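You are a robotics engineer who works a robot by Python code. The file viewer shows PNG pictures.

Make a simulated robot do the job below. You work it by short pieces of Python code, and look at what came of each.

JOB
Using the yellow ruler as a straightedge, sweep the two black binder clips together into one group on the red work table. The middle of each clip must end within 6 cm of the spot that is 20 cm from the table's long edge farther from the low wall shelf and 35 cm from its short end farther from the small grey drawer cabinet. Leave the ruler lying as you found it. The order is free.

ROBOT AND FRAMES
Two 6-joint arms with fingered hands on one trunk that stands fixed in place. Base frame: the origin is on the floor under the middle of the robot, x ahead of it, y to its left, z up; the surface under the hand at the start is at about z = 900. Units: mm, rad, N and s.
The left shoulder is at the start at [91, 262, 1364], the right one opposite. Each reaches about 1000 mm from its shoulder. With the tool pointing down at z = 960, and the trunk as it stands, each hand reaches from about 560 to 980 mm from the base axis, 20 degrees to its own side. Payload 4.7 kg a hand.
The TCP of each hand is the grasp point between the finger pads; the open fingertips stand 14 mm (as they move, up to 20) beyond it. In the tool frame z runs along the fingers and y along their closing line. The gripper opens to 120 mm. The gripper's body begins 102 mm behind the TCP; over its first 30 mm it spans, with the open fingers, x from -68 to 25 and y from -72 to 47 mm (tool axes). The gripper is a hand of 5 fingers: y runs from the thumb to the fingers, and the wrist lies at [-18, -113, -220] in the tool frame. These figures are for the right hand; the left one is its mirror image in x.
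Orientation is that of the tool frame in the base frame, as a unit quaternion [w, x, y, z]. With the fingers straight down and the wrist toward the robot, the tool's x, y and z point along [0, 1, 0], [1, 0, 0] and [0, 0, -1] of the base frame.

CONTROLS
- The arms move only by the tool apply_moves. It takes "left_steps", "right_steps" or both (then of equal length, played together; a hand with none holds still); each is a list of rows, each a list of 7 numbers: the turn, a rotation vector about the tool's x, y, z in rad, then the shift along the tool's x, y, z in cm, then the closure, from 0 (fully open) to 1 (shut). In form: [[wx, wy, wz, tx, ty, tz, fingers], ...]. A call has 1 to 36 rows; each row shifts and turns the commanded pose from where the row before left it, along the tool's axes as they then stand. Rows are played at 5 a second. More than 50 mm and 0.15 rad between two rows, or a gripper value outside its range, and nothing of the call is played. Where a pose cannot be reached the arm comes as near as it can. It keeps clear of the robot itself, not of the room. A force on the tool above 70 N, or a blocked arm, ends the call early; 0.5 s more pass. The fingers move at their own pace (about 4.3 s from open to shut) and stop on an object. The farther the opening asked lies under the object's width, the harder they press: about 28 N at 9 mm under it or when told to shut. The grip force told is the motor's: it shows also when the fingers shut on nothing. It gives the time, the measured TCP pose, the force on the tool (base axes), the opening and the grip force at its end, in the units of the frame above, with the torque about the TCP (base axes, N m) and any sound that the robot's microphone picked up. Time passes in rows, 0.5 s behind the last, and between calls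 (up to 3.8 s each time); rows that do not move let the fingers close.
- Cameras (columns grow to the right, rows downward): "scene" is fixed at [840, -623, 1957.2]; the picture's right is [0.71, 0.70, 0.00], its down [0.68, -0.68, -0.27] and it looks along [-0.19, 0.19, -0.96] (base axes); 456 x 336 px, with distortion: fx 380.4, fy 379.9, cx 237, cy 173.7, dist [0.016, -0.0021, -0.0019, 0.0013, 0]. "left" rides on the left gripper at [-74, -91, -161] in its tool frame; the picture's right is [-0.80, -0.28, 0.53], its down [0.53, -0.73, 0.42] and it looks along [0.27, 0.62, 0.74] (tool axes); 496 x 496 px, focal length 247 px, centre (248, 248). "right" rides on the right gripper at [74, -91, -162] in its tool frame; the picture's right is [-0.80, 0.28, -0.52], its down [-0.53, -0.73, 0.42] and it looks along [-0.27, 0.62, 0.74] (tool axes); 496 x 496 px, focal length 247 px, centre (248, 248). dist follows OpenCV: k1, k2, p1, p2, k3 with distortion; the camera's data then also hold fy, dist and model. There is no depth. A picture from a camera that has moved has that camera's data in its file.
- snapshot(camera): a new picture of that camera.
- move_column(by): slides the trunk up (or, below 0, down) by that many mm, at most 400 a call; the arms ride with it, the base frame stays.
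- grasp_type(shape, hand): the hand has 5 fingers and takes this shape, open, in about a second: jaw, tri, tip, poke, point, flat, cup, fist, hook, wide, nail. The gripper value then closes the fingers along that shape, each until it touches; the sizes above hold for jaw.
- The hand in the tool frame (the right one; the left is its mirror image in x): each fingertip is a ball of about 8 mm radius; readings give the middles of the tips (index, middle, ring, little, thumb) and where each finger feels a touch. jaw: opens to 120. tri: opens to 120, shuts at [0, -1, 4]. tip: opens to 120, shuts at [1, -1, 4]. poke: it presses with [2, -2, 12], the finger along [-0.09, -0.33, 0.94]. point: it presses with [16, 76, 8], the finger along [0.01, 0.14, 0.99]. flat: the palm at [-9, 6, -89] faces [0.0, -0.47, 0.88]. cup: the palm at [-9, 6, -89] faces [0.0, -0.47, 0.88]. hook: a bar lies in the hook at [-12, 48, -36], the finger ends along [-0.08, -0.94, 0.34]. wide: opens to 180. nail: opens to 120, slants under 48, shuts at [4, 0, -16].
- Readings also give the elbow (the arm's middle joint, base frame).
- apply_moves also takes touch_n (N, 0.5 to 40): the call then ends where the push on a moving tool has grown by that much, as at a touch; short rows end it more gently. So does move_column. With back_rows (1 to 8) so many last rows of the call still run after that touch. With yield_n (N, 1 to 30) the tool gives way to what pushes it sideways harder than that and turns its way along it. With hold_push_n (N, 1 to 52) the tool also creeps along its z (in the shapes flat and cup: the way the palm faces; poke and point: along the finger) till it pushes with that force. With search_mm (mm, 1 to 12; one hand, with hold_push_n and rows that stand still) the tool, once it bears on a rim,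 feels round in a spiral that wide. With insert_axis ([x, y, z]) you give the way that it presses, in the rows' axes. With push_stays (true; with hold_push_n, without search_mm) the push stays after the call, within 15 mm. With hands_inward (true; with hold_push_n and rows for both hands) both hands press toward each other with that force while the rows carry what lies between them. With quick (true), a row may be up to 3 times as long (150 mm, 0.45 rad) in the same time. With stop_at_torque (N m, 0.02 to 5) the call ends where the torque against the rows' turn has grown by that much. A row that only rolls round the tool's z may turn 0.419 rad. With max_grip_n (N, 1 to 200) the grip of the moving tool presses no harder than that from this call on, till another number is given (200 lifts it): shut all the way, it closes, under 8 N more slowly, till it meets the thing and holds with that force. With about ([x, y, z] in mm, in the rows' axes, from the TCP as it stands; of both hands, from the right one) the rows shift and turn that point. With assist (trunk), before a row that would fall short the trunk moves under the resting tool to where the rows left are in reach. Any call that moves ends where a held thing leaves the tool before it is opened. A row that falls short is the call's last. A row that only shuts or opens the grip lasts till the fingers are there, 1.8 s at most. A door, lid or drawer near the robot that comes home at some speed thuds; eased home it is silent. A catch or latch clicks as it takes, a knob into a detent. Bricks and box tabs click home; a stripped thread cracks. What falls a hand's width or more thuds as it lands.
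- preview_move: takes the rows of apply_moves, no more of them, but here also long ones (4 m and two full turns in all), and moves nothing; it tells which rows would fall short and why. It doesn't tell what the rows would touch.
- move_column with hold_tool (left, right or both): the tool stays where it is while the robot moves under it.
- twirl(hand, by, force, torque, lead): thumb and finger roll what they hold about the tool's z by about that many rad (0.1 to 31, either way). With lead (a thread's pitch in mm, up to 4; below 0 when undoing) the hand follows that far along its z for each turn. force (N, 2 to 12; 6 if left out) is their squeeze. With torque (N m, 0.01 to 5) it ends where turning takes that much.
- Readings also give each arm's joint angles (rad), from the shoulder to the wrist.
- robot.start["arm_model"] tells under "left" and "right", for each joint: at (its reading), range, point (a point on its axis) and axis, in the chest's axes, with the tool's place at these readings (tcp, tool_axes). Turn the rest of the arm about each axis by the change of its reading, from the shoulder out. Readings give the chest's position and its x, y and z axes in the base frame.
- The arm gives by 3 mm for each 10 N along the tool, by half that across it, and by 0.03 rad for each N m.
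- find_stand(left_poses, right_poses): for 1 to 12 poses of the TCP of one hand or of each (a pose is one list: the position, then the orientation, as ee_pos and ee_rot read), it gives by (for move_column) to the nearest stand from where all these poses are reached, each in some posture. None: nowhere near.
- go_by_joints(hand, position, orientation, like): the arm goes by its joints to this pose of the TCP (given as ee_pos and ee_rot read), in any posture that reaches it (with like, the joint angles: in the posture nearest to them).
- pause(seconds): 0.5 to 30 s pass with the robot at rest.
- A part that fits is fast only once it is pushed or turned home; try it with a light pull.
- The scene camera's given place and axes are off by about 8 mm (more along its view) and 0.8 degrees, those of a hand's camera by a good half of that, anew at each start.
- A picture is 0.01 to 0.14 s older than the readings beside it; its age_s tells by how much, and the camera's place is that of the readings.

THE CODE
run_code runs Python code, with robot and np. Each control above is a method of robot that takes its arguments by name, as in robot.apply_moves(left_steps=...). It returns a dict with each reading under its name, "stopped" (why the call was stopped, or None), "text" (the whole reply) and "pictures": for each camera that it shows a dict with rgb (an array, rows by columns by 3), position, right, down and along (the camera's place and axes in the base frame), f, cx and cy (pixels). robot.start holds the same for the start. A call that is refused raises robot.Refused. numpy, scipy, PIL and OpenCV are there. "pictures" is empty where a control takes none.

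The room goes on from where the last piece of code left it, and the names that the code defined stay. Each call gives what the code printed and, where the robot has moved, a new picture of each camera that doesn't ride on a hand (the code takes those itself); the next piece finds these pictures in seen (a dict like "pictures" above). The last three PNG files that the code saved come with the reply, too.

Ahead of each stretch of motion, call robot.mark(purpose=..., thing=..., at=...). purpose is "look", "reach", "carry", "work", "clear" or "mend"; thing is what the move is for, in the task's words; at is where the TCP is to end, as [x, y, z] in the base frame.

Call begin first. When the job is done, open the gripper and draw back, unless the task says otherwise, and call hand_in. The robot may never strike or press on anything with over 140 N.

Request:
begin()

```text
The code runs in /workdir/runs/start0.
time_s: 0.0
left_ee_pos: [722.2, -68.2, 1260.7]
left_ee_rot: [0.0, 0.707, 0.707, 0.0]
left_force: [-0.3, 0.5, 0.7]
left_moment: [0.03, 0.01, 0.03]
left_grip_width: 119.7
left_gripper_force: 0.1
left_shape: jaw
left_fingertips: [[-7.1, 68.6, 4.5], [13.3, 68.1, 5.0], [33.1, 69.4, 0.1], [51.8, 66.3, -21.8], [-0.1, -69.1, 2.6]]
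left_joint angles: [1.255, -0.25, 0.0, 1.454, -0.25, -2.021, 0.375]
left_elbow: [445.1, 74.9, 1217.8]
right_ee_pos: [445.7, -536.9, 1047.7]
right_ee_rot: [-0.001, 0.706, 0.708, 0.0]
right_force: [0.1, 0.5, -0.4]
right_moment: [0.0, 0.01, -0.01]
right_grip_width: 119.4
right_gripper_force: 0.1
right_shape: jaw
right_fingertips: [[6.5, 67.6, 4.0], [-12.9, 68.3, 4.8], [-33.2, 69.6, -0.2], [-51.2, 66.8, -22.1], [-0.2, -69.2, 2.9]]
right_joint angles: [-0.417, 1.717, 0.0, 2.231, 0.881, -0.675, 0.949]
right_elbow: [61.9, -692.1, 1408.6]
trunk travel left (down, up): [-826.0, 114.0]
chest position: [5.1, -4.2, 1349.2]
chest axes: [[1.0, 0.0002, -0.0036], [-0.0002, 1.0, 0.003], [0.0036, -0.003, 1.0]]
at 0 s; pictures: scene
```

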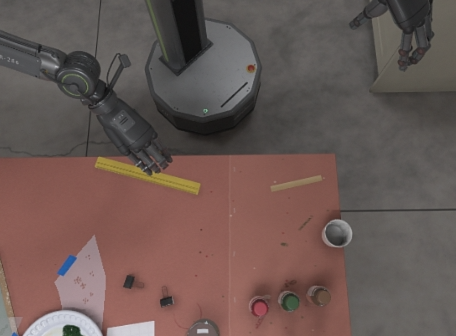

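```python
from PIL import Image
import cv2
print(robot.start.keys())
for k,v in robot.start.items():
    if k not in ('pictures','text'): print(k, v)
P={}
for c in ['scene','left','right']:
    r=robot.snapshot(camera=c)
    p=r['pictures'][c]; P[c]=p
    print(c,{k:v for k,v in p.items() if k!='rgb'})
    im=Image.fromarray(p['rgb'])
    s=3 if c=='scene' else 2
    im.resize((im.width*s,im.height*s),Image.LANCZOS).save(f'{c}0.png')
```

```text
dict_keys(['stopped', 'text', 'time_s', 'left_ee_pos', 'left_ee_rot', 'left_force', 'left_moment', 'left_grip_width', 'left_gripper_force', 'left_shape', 'left_fingertips', 'left_joint angles', 'left_elbow', 'right_ee_pos', 'right_ee_rot', 'right_force', 'right_moment', 'right_grip_width', 'right_gripper_force', 'right_shape', 'right_fingertips', 'right_joint angles', 'right_elbow', 'trunk travel left (down, up)', 'chest position', 'chest axes', 'pictures', 'arm_model'])
stopped None
time_s 0.0
left_ee_pos [722.2, -68.2, 1260.7]
left_ee_rot [0.0, 0.707, 0.707, 0.0]
left_force [-0.3, 0.5, 0.7]
left_moment [0.03, 0.01, 0.03]
left_grip_width 119.7
left_gripper_force 0.1
left_shape jaw
left_fingertips [[-7.1, 68.6, 4.5], [13.3, 68.1, 5.0], [33.1, 69.4, 0.1], [51.8, 66.3, -21.8], [-0.1, -69.1, 2.6]]
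left_joint angles [1.255, -0.25, 0.0, 1.454, -0.25, -2.021, 0.375]
left_elbow [445.1, 74.9, 1217.8]
right_ee_pos [445.7, -536.9, 1047.7]
right_ee_rot [-0.001, 0.706, 0.708, 0.0]
right_force [0.1, 0.5, -0.4]
right_moment [0.0, 0.01, -0.01]
right_grip_width 119.4
right_gripper_force 0.1
right_shape jaw
right_fingertips [[6.5, 67.6, 4.0], [-12.9, 68.3, 4.8], [-33.2, 69.6, -0.2], [-51.2, 66.8, -22.1], [-0.2, -69.2, 2.9]]
right_joint angles [-0.417, 1.717, 0.0, 2.231, 0.881, -0.675, 0.949]
right_elbow [61.9, -692.1, 1408.6]
trunk travel left (down, up) [-826.0, 114.0]
chest position [5.1, -4.2, 1349.2]
chest axes [[1.0, 0.0002, -0.0036], [-0.0002, 1.0, 0.003], [0.0036, -0.003, 1.0]]
arm_model {'left': {'at': [1.25472, -0.25045, 0.0, 1.45403, -0.24958, -2.02127, 0.37525], 'range': [[-1.15192, 2.96706], [-0.40143, 2.56563], [0.0, 0.0], [0.03491, 2.51327], [-2.86234, 2.86234], [-2.00713, 2.00713], [-3.00197, 3.00197]], 'point': [[65.2, 195.3, 0.0], [86.3, 266.4, 14.6], [190.3, 212.2, -37.1], [442.8, 76.9, -128.3], [509.5, 30.4, -55.3], [598.2, -41.7, 134.7], [631.6, -42.0, 91.0]], 'axis': [[0.001, -0.9562, -0.2927], [0.3076, -0.2782, 0.91], [0.0, 0.0, 0.0], [-0.4968, -0.8626, -0.0957], [-0.4001, 0.3255, -0.8567], [-0.2912, -0.9315, -0.2179], [-0.6081, 0.0043, 0.7939]], 'slides': [False, False, False, False, False, False, False], 'tcp': [713.3, -60.8, -84.7], 'tool_axes': [[0.0002, 1.0, -0.0053], [1.0, -0.0002, 0.0079], [0.0079, -0.0053, -1.0]]}, 'right': {'at': [-0.41696, 1.71758, 0.0, 2.23123, 0.88174, -0.67632, 0.94998], 'range': [[-1.15192, 2.96706], [-0.40143, 2.56563], [0.0, 0.0], [0.03491, 2.51327], [-2.86234, 2.86234], [-2.00713, 2.00713], [-3.00197, 3.00197]], 'point': [[65.2, -187.2, 1.1], [56.1, -262.2, 3.2], [48.1, -388.4, 23.8], [59.1, -686.6, 59.7], [155.2, -661.1,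 14.3], [324.0, -548.3, -74.8], [357.3, -548.5, -118.6]], 'axis': [[-0.0011, -0.9544, 0.2984], [-0.9157, 0.1209, 0.3833], [0.0, 0.0, 0.0], [0.3971, 0.1239, 0.9094], [0.7614, 0.5087, -0.4018], [0.648, -0.5788, 0.4952], [0.606, -0.0021, -0.7955]], 'slides': [False, False, False, False, False, False, False], 'tcp': [438.5, -531.2, -294.6], 'tool_axes': [[-0.0015, 1.0, -0.0039], [1.0, 0.0016, 0.0052], [0.0052, -0.0039, -1.0]]}}
scene {'position': array([ 840. , -623. , 1957.2]), 'right': array([0.7095, 0.7048, 0.    ]), 'down': array([ 0.6789, -0.6834, -0.2683]), 'along': array([-0.1891,  0.1903, -0.9633]), 'f': 380.4, 'cx': 237.0, 'cy': 173.7, 'fy': 379.9, 'dist': array([ 0.016 , -0.0021, -0.0019,  0.0013,  0.    ]), 'model': 'radial', 'age_s': 0.089}
left {'position': array([ 632. , -142.6, 1420.5]), 'right': array([-0.2792, -0.8035, -0.5258]), 'down': array([-0.7326,  0.5322, -0.4243]), 'along': array([ 0.6207,  0.2667, -0.7372]), 'f': 247.0, 'cx': 248.0, 'cy': 248.0, 'age_s': 0.068}
right {'position': array([ 355.3, -463.5, 1209.3]), 'right': array([ 0.281 , -0.8047,  0.5229]), 'down': array([-0.7321, -0.5321, -0.4254]), 'along': array([ 0.6204, -0.2633, -0.7387]), 'f': 247.0, 'cx': 248.0, 'cy': 248.0, 'age_s': 0.097}
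at 0 s; pictures: scene0.png, left0.png, right0.png
```

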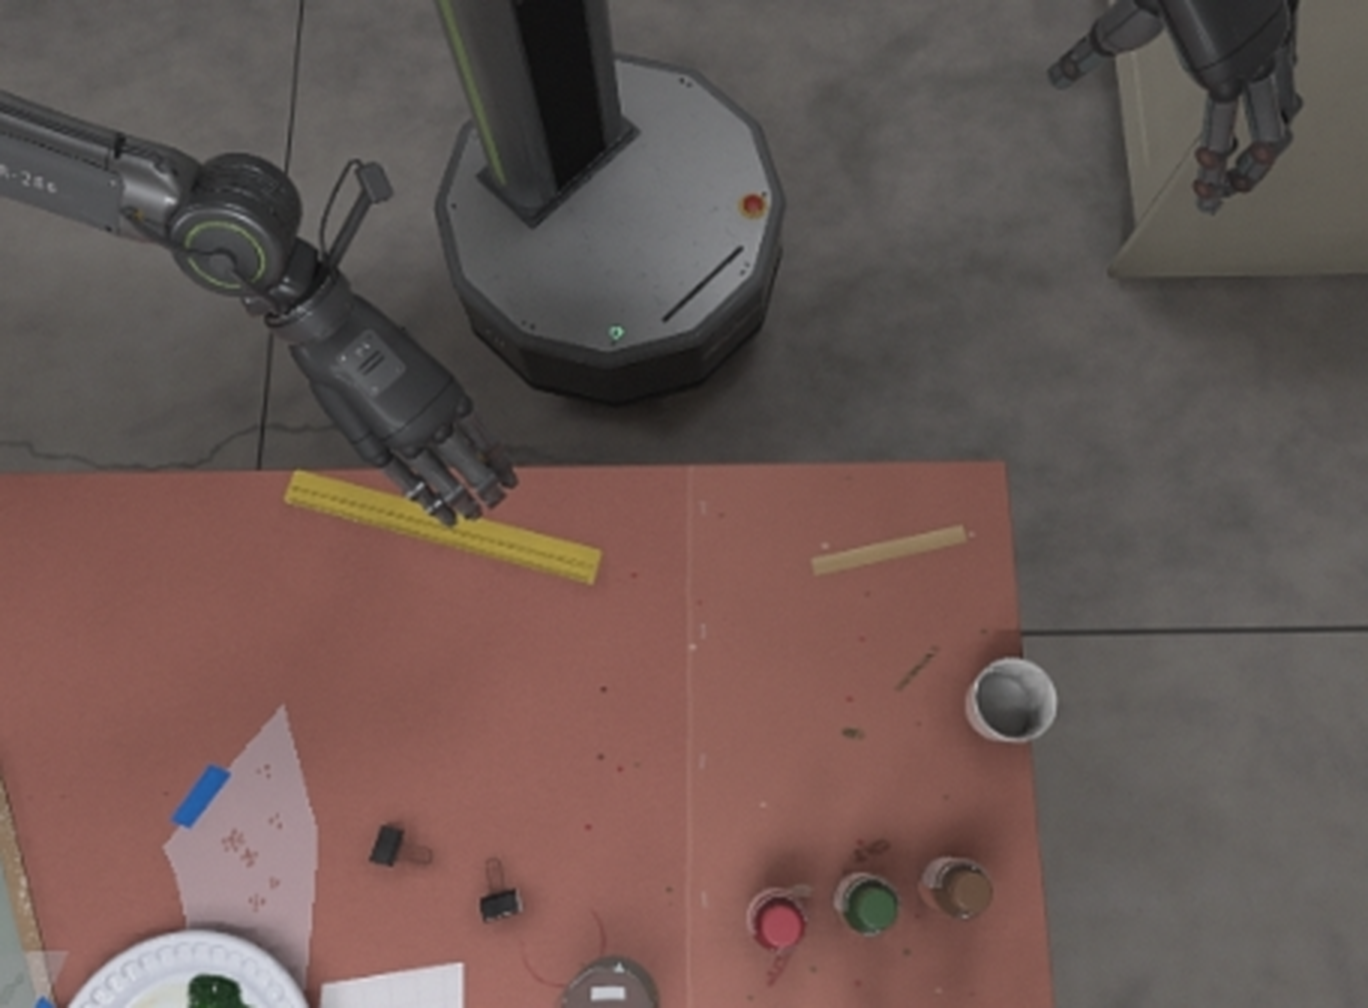

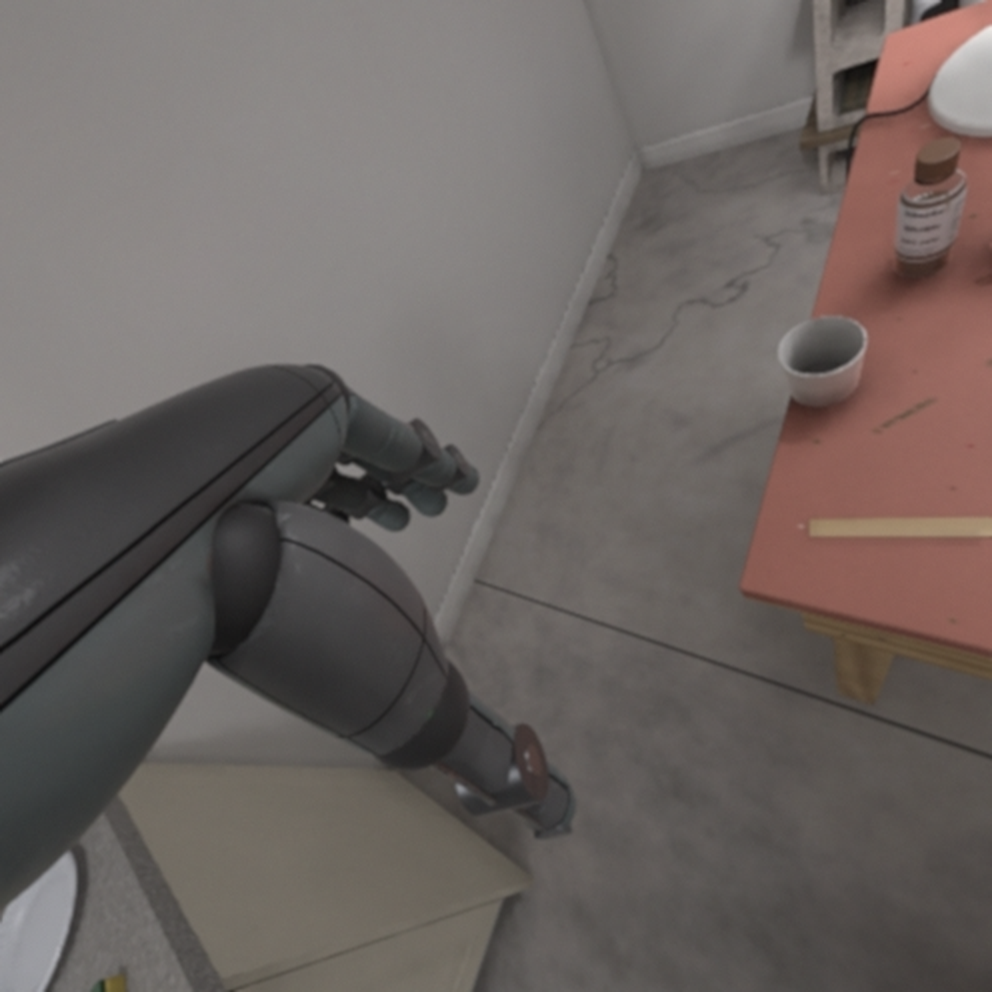

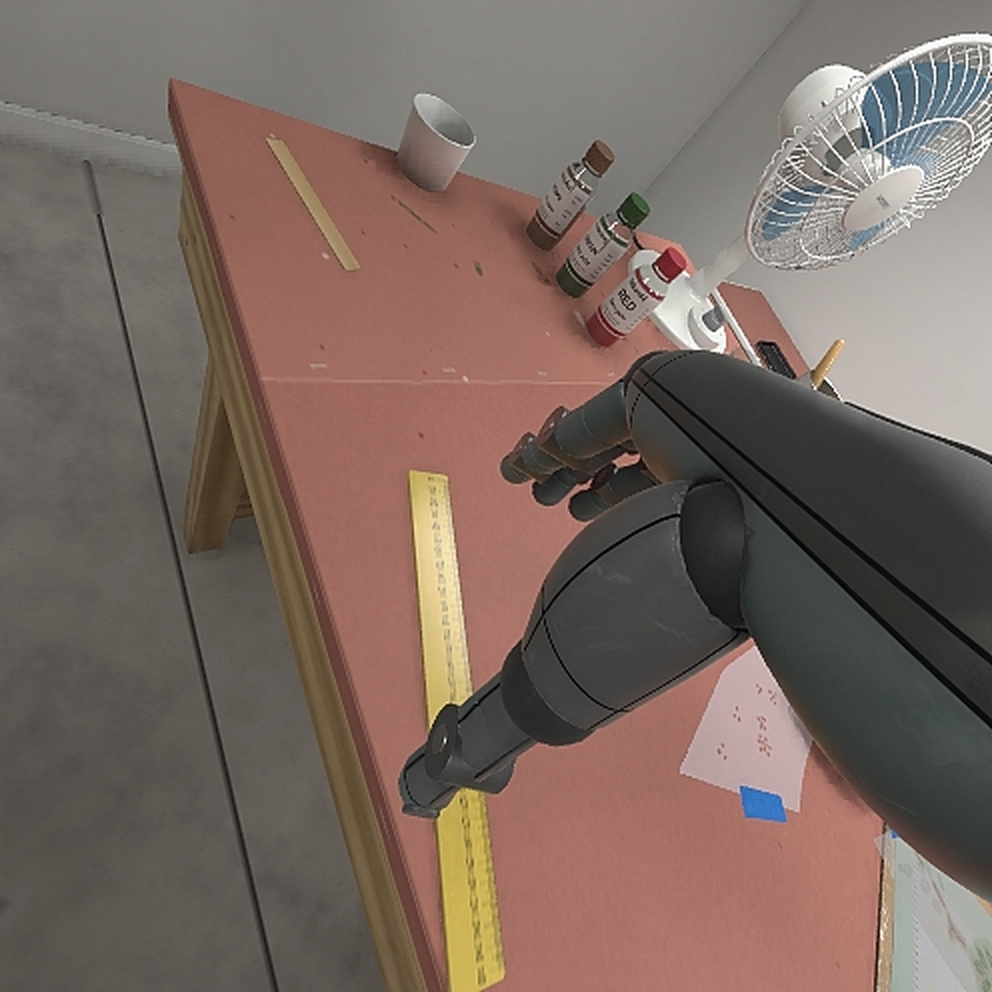

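```python
def ray(p,u,v):
    if 'dist' in p:
        K=np.array([[p['f'],0,p['cx']],[0,p['fy'],p['cy']],[0,0,1.]])
        x,y=cv2.undistortPoints(np.array([[[u,v]]],float),K,np.array(p['dist']))[0,0]
    else:
        x,y=(u-p['cx'])/p['f'],(v-p['cy'])/p['f']
    d=p['along']+x*p['right']+y*p['down']
    return d/np.linalg.norm(d)
def onz(p,u,v,z=900):
    d=ray(p,u,v); o=p['position']
    return o+d*(z-o[2])/d[2]
def proj(p,X):
    d=np.array(X,float)-p['position']
    x,y,z=d@p['right'],d@p['down'],d@p['along']
    x/=z;y/=z
    if 'dist' in p:
        k1,k2,p1,p2,k3=p['dist'];r2=x*x+y*y
        c=1+k1*r2+k2*r2*r2
        x,y=x*c+2*p1*x*y+p2*(r2+2*x*x),y*c+p1*(r2+2*y*y)+2*p2*x*y
    return np.array([p['cx']+p['f']*x,p['cy']+p.get('fy',p['f'])*y])
def tri(obs):
    A=np.zeros((3,3));b=np.zeros(3)
    for p,u,v in obs:
        d=ray(p,u,v);M=np.eye(3)-np.outer(d,d);A+=M;b+=M@p['position']
    X=np.linalg.solve(A,b)
    return X,[np.linalg.norm(np.cross(X-p['position'],ray(p,u,v))) for p,u,v in obs]
np.set_printoptions(precision=1,suppress=True)
S,L,R=P['scene'],P['left'],P['right']
s=lambda u,v:(S,(u+.5)/3-.5,(v+.5)/3-.5)
l=lambda u,v:(L,(u+.5)/2-.5,(v+.5)/2-.5)
r_=lambda u,v:(R,(u+.5)/2-.5,(v+.5)/2-.5)
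print('corner',tri([s(1004,461),l(742,591),r_(171,78)]))
print('stick end',tri([s(965,533),l(809,528),r_(274,140)]))
print('stick end2',tri([s(812,568),r_(352,269)]))
print('ruler c1',tri([s(602,550),r_(409,471)]))
print('ruler c2',tri([s(594,584),r_(447,474)]))
print('ruler c3',tri([s(285,502),r_(506,978)]))
print('paper',tri([s(284,705),r_(681,771)]))
for n,q in dict(corner=(1004,461),edgeL=(0,475),edgeR=(1054,1000),r1=(602,550),r2=(594,584),r3=(285,502),r4=(297,470),c1=(387,846),c2=(500,905)).items():
    print(n,onz(*s(*q)))
for n,q in dict(corner=(742,591),far=(888,36),far2=(990,2),near=(990,650)).items():
    print('L',n,onz(*l(*q)))
for n,q in dict(corner=(171,78),far=(757,289),near=(446,970)).items():
    print('R',n,onz(*r_(*q)))
def crop(p,box,sc,name):
    im=Image.fromarray(p['rgb']).crop(box); im.resize((im.width*sc,im.height*sc),Image.BICUBIC).save(name)
crop(L,(376,0,496,120),8,'a.png')
crop(S,(85,140,215,210),10,'b.png')
crop(L,(0,350,290,496),4,'c.png')
```

```text
corner (array([ 793.9, -164.1,  905.2]), [np.float64(7.956455929114238), np.float64(6.9225714012531325), np.float64(3.13100876833767)])
stick end (array([ 816. , -245.9,  905.5]), [np.float64(7.810879068114149), np.float64(6.343645489605057), np.float64(2.683385948511173)])
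stick end2 (array([ 732.3, -375.5,  908.6]), [np.float64(5.641855955476208), np.float64(5.641855955476235)])
ruler c1 (array([ 580.5, -503.5,  907.9]), [np.float64(5.391189468909548), np.float64(5.391189468909468)])
ruler c2 (array([ 599.1, -531.2,  906.5]), [np.float64(5.7747240816618035), np.float64(5.774724081661776)])
ruler c3 (array([ 327. , -688.5,  892.2]), [np.float64(4.988748646162988), np.float64(4.988748646162876)])
paper (array([ 479.9, -813.1,  896.9]), [np.float64(5.27139940244881), np.float64(5.2713994024488064)])
corner [ 790.7 -169.9  900. ]
edgeL [ 110.1 -867.4  900. ]
edgeR [1141.4 -510.3  900. ]
r1 [ 577.4 -507.9  900. ]
r2 [ 596.1 -536.2  900. ]
r3 [ 325.9 -690.7  900. ]
r4 [ 309.  -661.6  900. ]
c1 [ 638.5 -831.2  900. ]
c2 [ 746.9 -794.   900. ]
L corner [ 796.8 -157.4  900. ]
L far [1374.9 -737.1  900. ]
L far2 [1300.  -806.6  900. ]
L near [ 674.6 -281.   900. ]
R corner [ 806.9 -156.4  900. ]
R far [1526.1 -968.5  900. ]
R near [ 326.9 -641.6  900. ]
at 0 s; pictures: a.png, b.png, c.png
```

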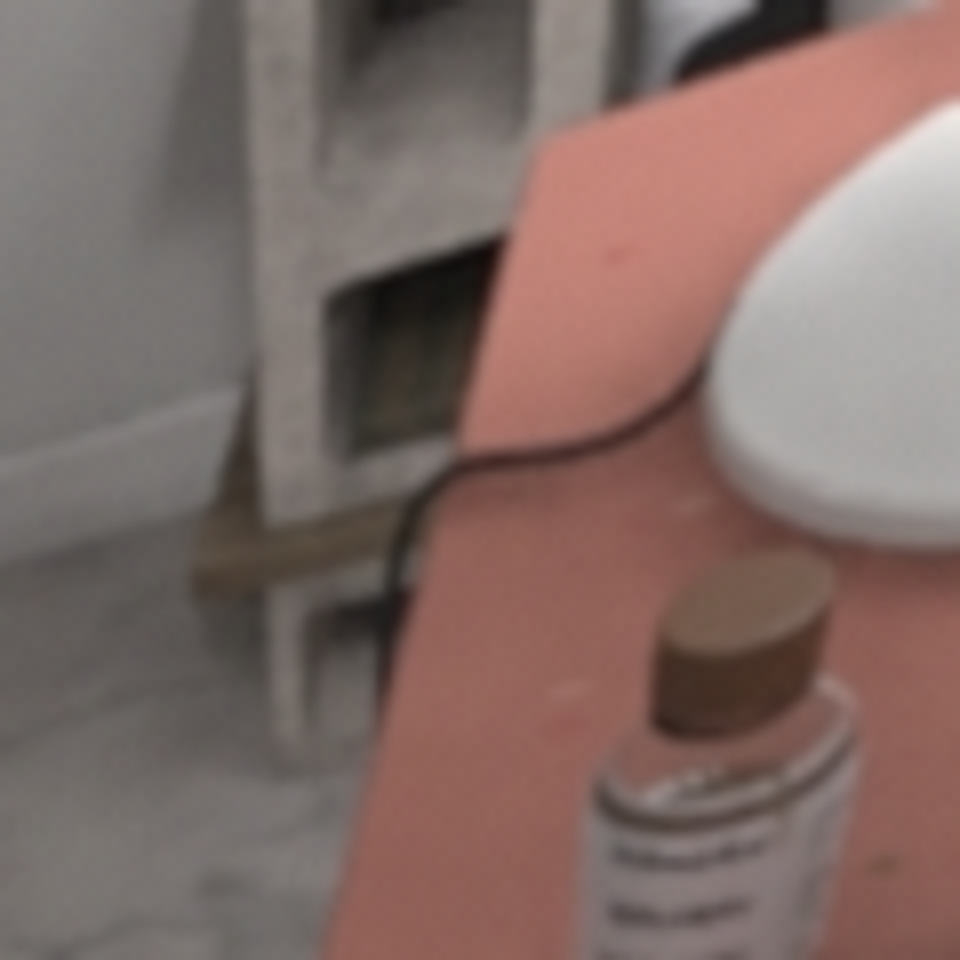

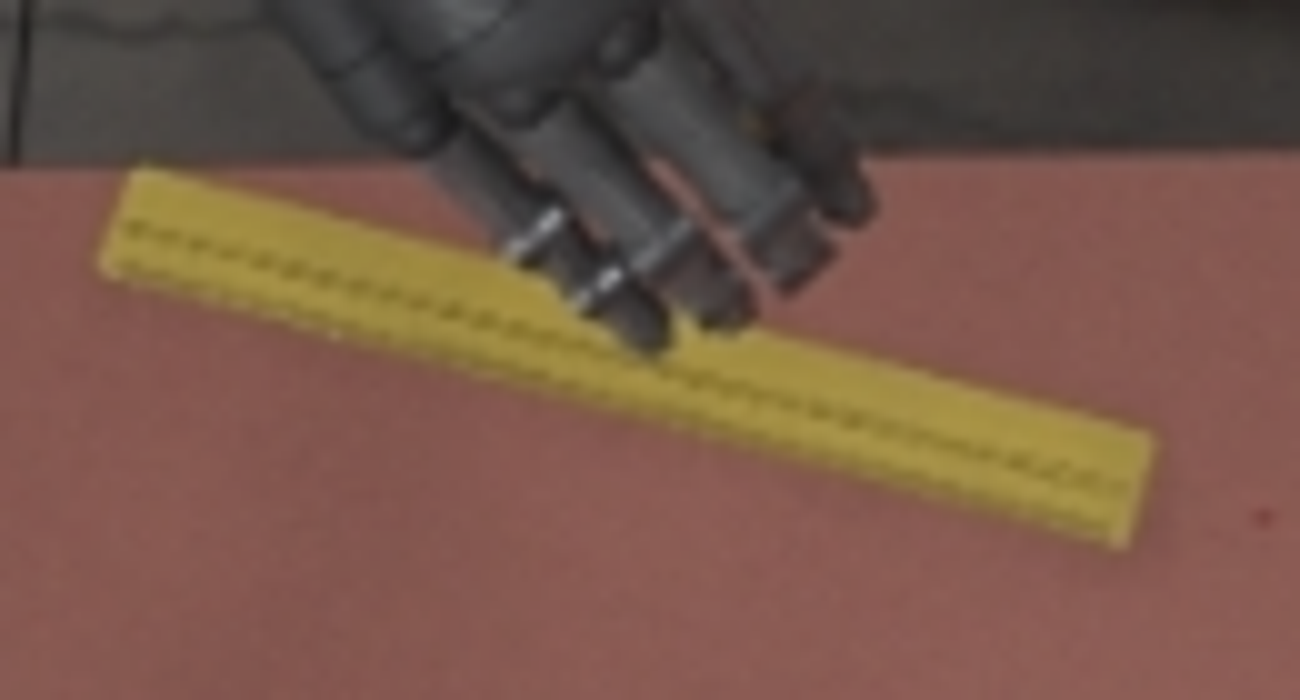

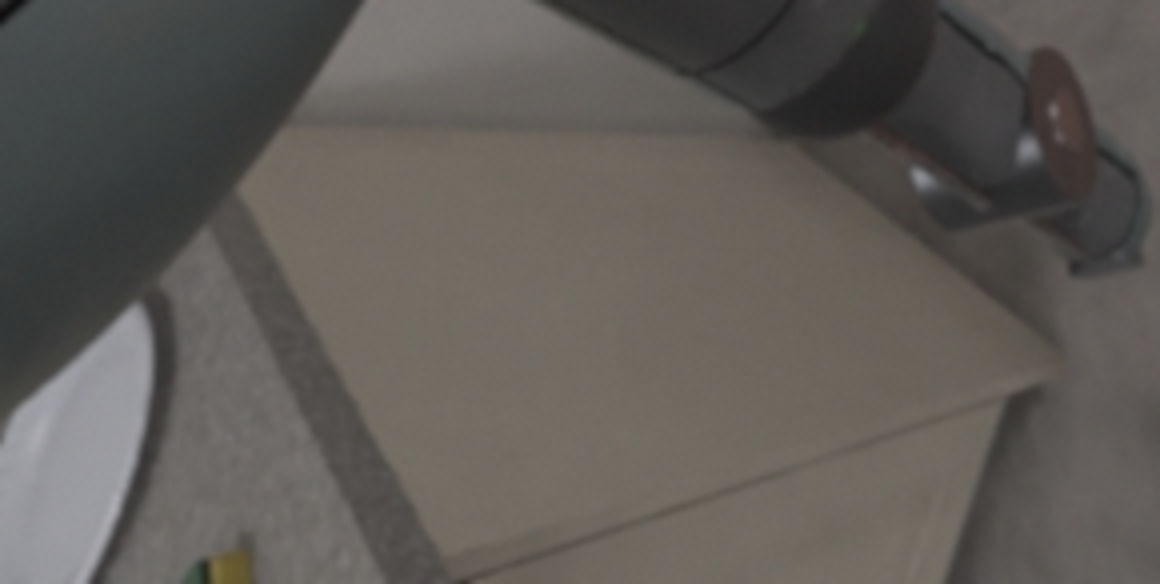

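```python
def avg(c,n=8):
    ps=[robot.snapshot(camera=c)['pictures'][c] for _ in range(n)]
    p=dict(ps[-1]); p['rgb']=np.mean([q['rgb'].astype(float) for q in ps],0).round().astype(np.uint8)
    return p
S0=avg('scene');R0=avg('right');L0=avg('left',4)
crop(S0,(90,250,230,336),9,'a.png')
crop(R0,(180,215,300,315),10,'b.png')
crop(R0,(180,340,300,496),7,'c.png')
```

```text
at 0 s; pictures: a.png, b.png, c.png
```

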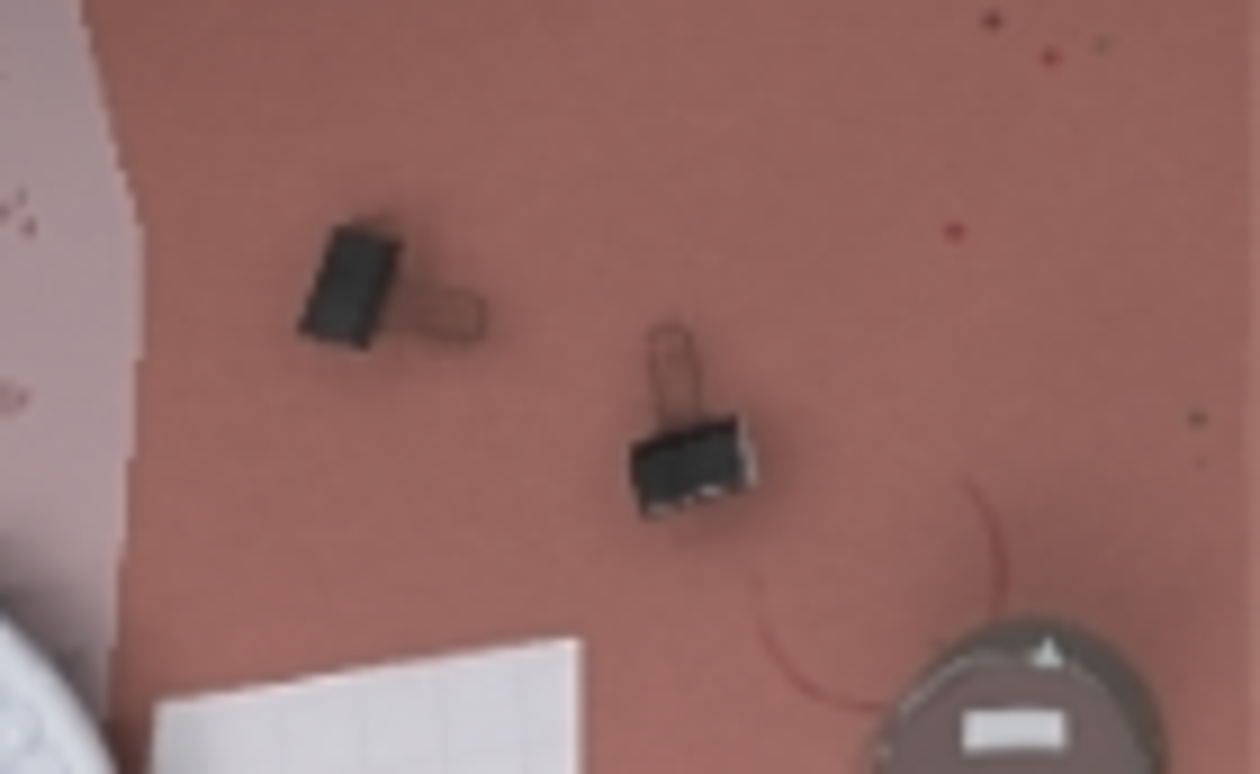

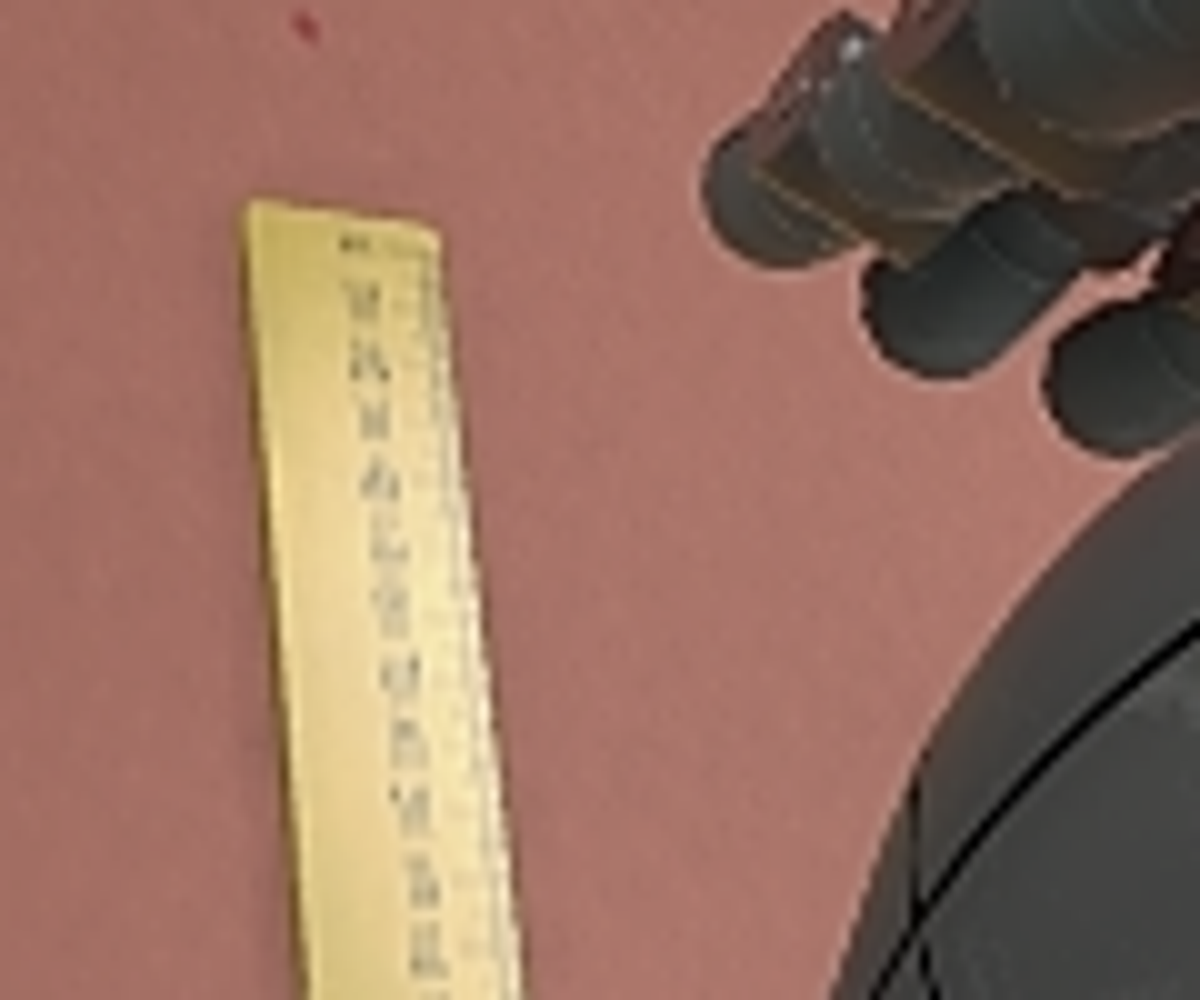

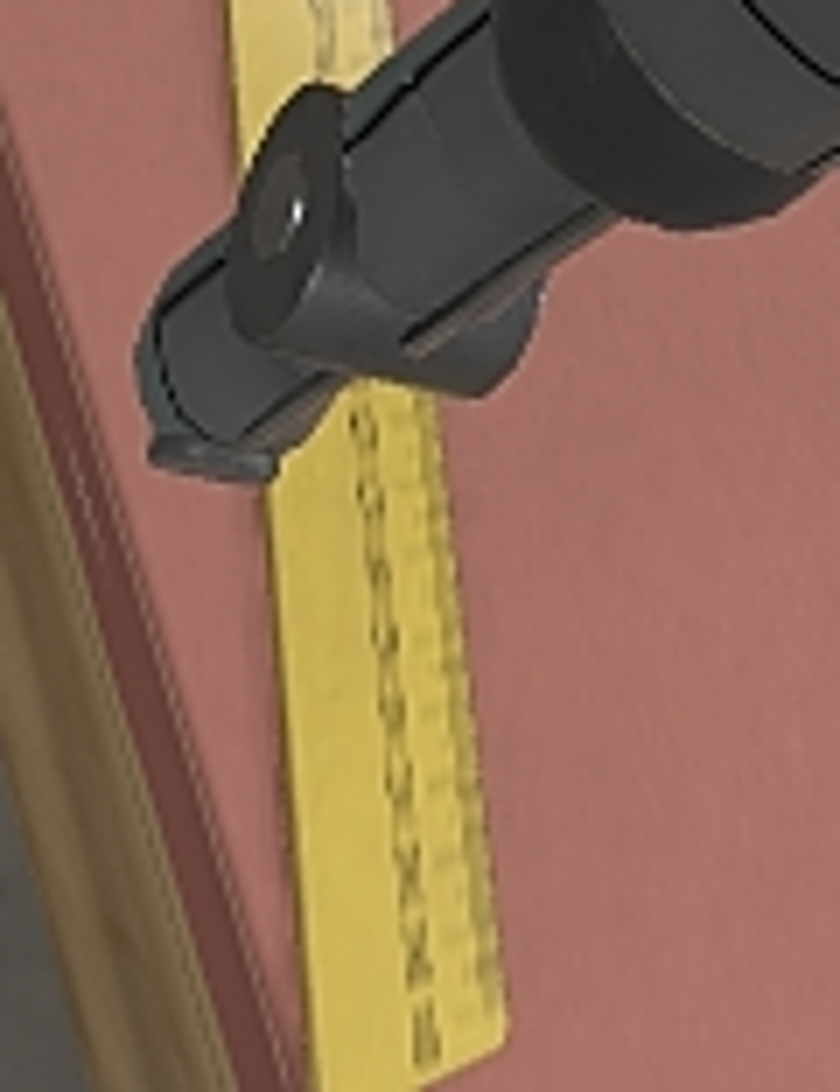

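```python
from scipy.spatial.transform import Rotation as Ro, Slerp
def Rq(q): return Ro.from_quat([q[1],q[2],q[3],q[0]])
def qR(R_): q=R_.as_quat(); return [float(q[3]),float(q[0]),float(q[1]),float(q[2])]
def Rphi(phi):
    a=np.radians(phi); x=np.array([np.cos(a),np.sin(a),0]); z=np.array([0,0,-1.]); y=np.cross(z,x)
    return Ro.from_matrix(np.c_[x,y,z])
def torows(start,poses):
    p,R_=start; rows=[]
    for q,Q,g in poses:
        rows.append([*map(float,(R_.inv()*Q).as_rotvec()),*map(float,R_.inv().apply(np.array(q,float)-p)/10),float(g)])
        p,R_=np.array(q,float),Q
    return rows
st=robot.start
cmd=(np.array(st['right_ee_pos']),Rq(st['right_ee_rot']))
for ph in (-30,-35,-45):
    poses=[([452,-599,950],Rphi(29.7),0),([452,-599,905],Rphi(29.7),0),([452,-599,945],Rphi(29.7),0),([500,-720,945],Rphi(0),0),([562,-837,945],Rphi(ph),0),([562,-837,905],Rphi(ph),0),([625,-745,905],Rphi(ph),0),([635,-720,905],Rphi(15),0),([620,-620,905],Rphi(20),0)]
    r=robot.preview_move(right_steps=torows(cmd,poses)); print(ph,r['text'])
print(robot.find_stand(right_poses=[[*p,*qR(Q)] for p,Q,g in poses])['text'])
# fingertips in hand camera
Rt=Rq(st['right_ee_rot'])
im=Image.fromarray(R0['rgb']).resize((496*3,496*3),Image.BICUBIC); a=np.array(im)
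for t in st['right_fingertips']:
    X=np.array(st['right_ee_pos'])+Rt.apply(t); uv=proj(R0,X); d=(X-R0['position'])@R0['along']
    cv2.circle(a,tuple(int(round(x)) for x in (uv+.5)*3-.5),int(8*247/d*3),(0,255,0),1)
Image.fromarray(a[550:1350,500:1200]).save('a.png')
```

```text
-30 every row is in reach
right fingertips at the last pose, as now bent (base frame): [[648.0, -682.0, 904.0], [629.0, -689.0, 903.0], [610.0, -696.0, 908.0], [593.0, -701.0, 930.0], [594.0, -555.0, 905.0]]
-35 every row is in reach
right fingertips at the last pose, as now bent (base frame): [[647.0, -682.0, 904.0], [629.0, -689.0, 903.0], [610.0, -696.0, 908.0], [593.0, -701.0, 930.0], [594.0, -555.0, 905.0]]
-45 every row is in reach
right fingertips at the last pose, as now bent (base frame): [[647.0, -682.0, 904.0], [629.0, -689.0, 903.0], [610.0, -696.0, 908.0], [593.0, -701.0, 930.0], [594.0, -555.0, 905.0]]
by: None
at 0 s; pictures: scene, a.png
```

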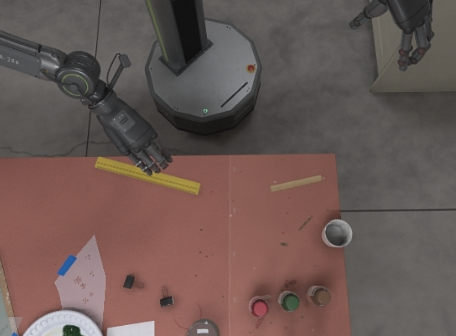

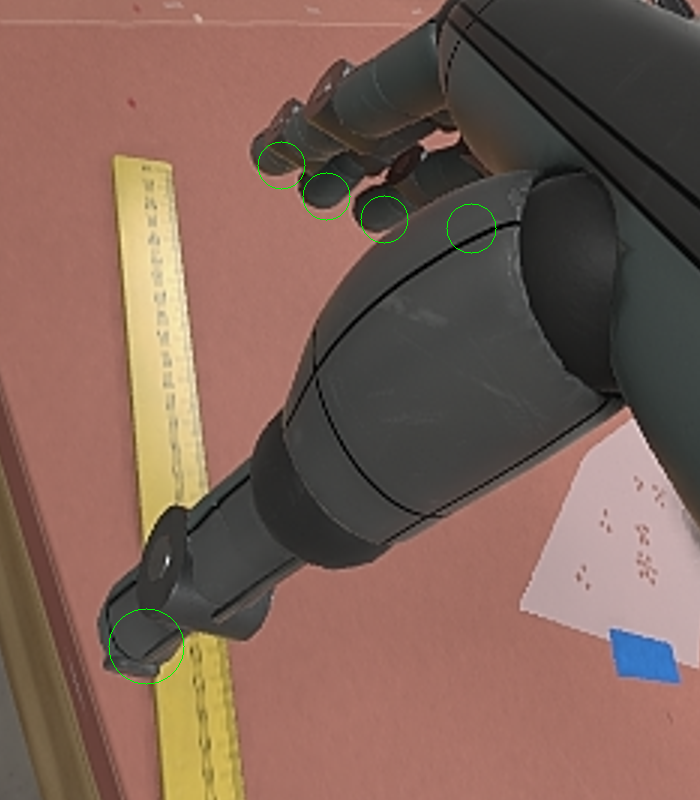

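```python
def smooth(n): 
    t=np.arange(1,n+1)/n; return 0.5-0.5*np.cos(np.pi*t)
def seg(a,b,n,g):
    sl=Slerp([0,1],Ro.concatenate([a[1],b[1]]))
    return [(np.array(a[0])+(np.array(b[0],float)-a[0])*t,sl(min(t,1)),g) for t in smooth(n)]
def show(r):
    for k,v in r.items():
        if k.startswith('right') or k in('stopped','time_s'): print(k,v)
    for k,v in r.items():
        if not(k.startswith('right') or k.startswith('left') or k in('stopped','time_s','text','pictures','chest axes')): print(k,v)
def meas(r): return (np.array(r['right_ee_pos']),Rq(r['right_ee_rot']))
def go(poses,**kw):
    global cmd,last
    r=robot.apply_moves(right_steps=torows(cmd,poses),**kw); last=r
    cmd=(np.array(poses[-1][0],float),poses[-1][1])
    show(r); return r
robot.mark(purpose='reach',thing='yellow ruler',at=[454,-595,955])
r=robot.grasp_type(shape='nail',hand='right'); show(r)
r=go(seg(cmd,([454,-595,955],Rphi(29.7)),13,0.61))
R1=avg('right'); T1=meas(r); F1=r['right_fingertips']; S1=avg('scene',4)
crop(R1,(0,0,496,496),3,'a.png'); crop(S1,(0,0,456,336),3,'b.png')
```

```text
stopped None
time_s 0.9
right_ee_pos [445.9, -536.9, 1047.7]
right_ee_rot [-0.003, 0.706, 0.708, 0.0]
right_force [0.2, 0.4, -0.2]
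right_moment [0.03, 0.02, -0.02]
right_grip_width 115.9
right_gripper_force 0.1
right_shape nail
right_fingertips [[0.7, 63.1, 4.2], [-11.5, -4.0, -51.2], [-30.3, -7.9, -62.3], [-43.4, -9.6, -66.8], [-0.3, -68.6, 2.1]]
right_joint angles [-0.41, 1.71, 0.0, 2.231, 0.89, -0.684, 0.939]
right_elbow [62.5, -689.0, 1402.9]
trunk travel left (down, up) [-826.0, 114.0]
chest position [5.0, -4.2, 1349.2]
stopped None
time_s 4.8
right_ee_pos [451.8, -595.0, 957.8]
right_ee_rot [-0.001, 0.966, 0.257, 0.002]
right_force [-0.4, 0.8, 0.5]
right_moment [0.0, 0.04, -0.03]
right_grip_width 47.5
right_gripper_force 0.1
right_shape nail
right_fingertips [[1.1, 31.7, -14.7], [-11.0, -4.4, -56.2], [-30.5, -9.6, -65.7], [-43.5, -9.1, -74.0], [0.2, -33.0, -17.2]]
right_joint angles [-0.068, 0.997, 0.0, 2.161, 0.384, -1.744, 1.393]
right_elbow [79.8, -626.8, 1117.0]
right joints allow a turn about the tool's z of [0.175, -2.967]
trunk travel left (down, up) [-826.0, 114.0]
chest position [5.1, -4.0, 1349.2]
at 5 s; pictures: scene, a.png, b.png
```

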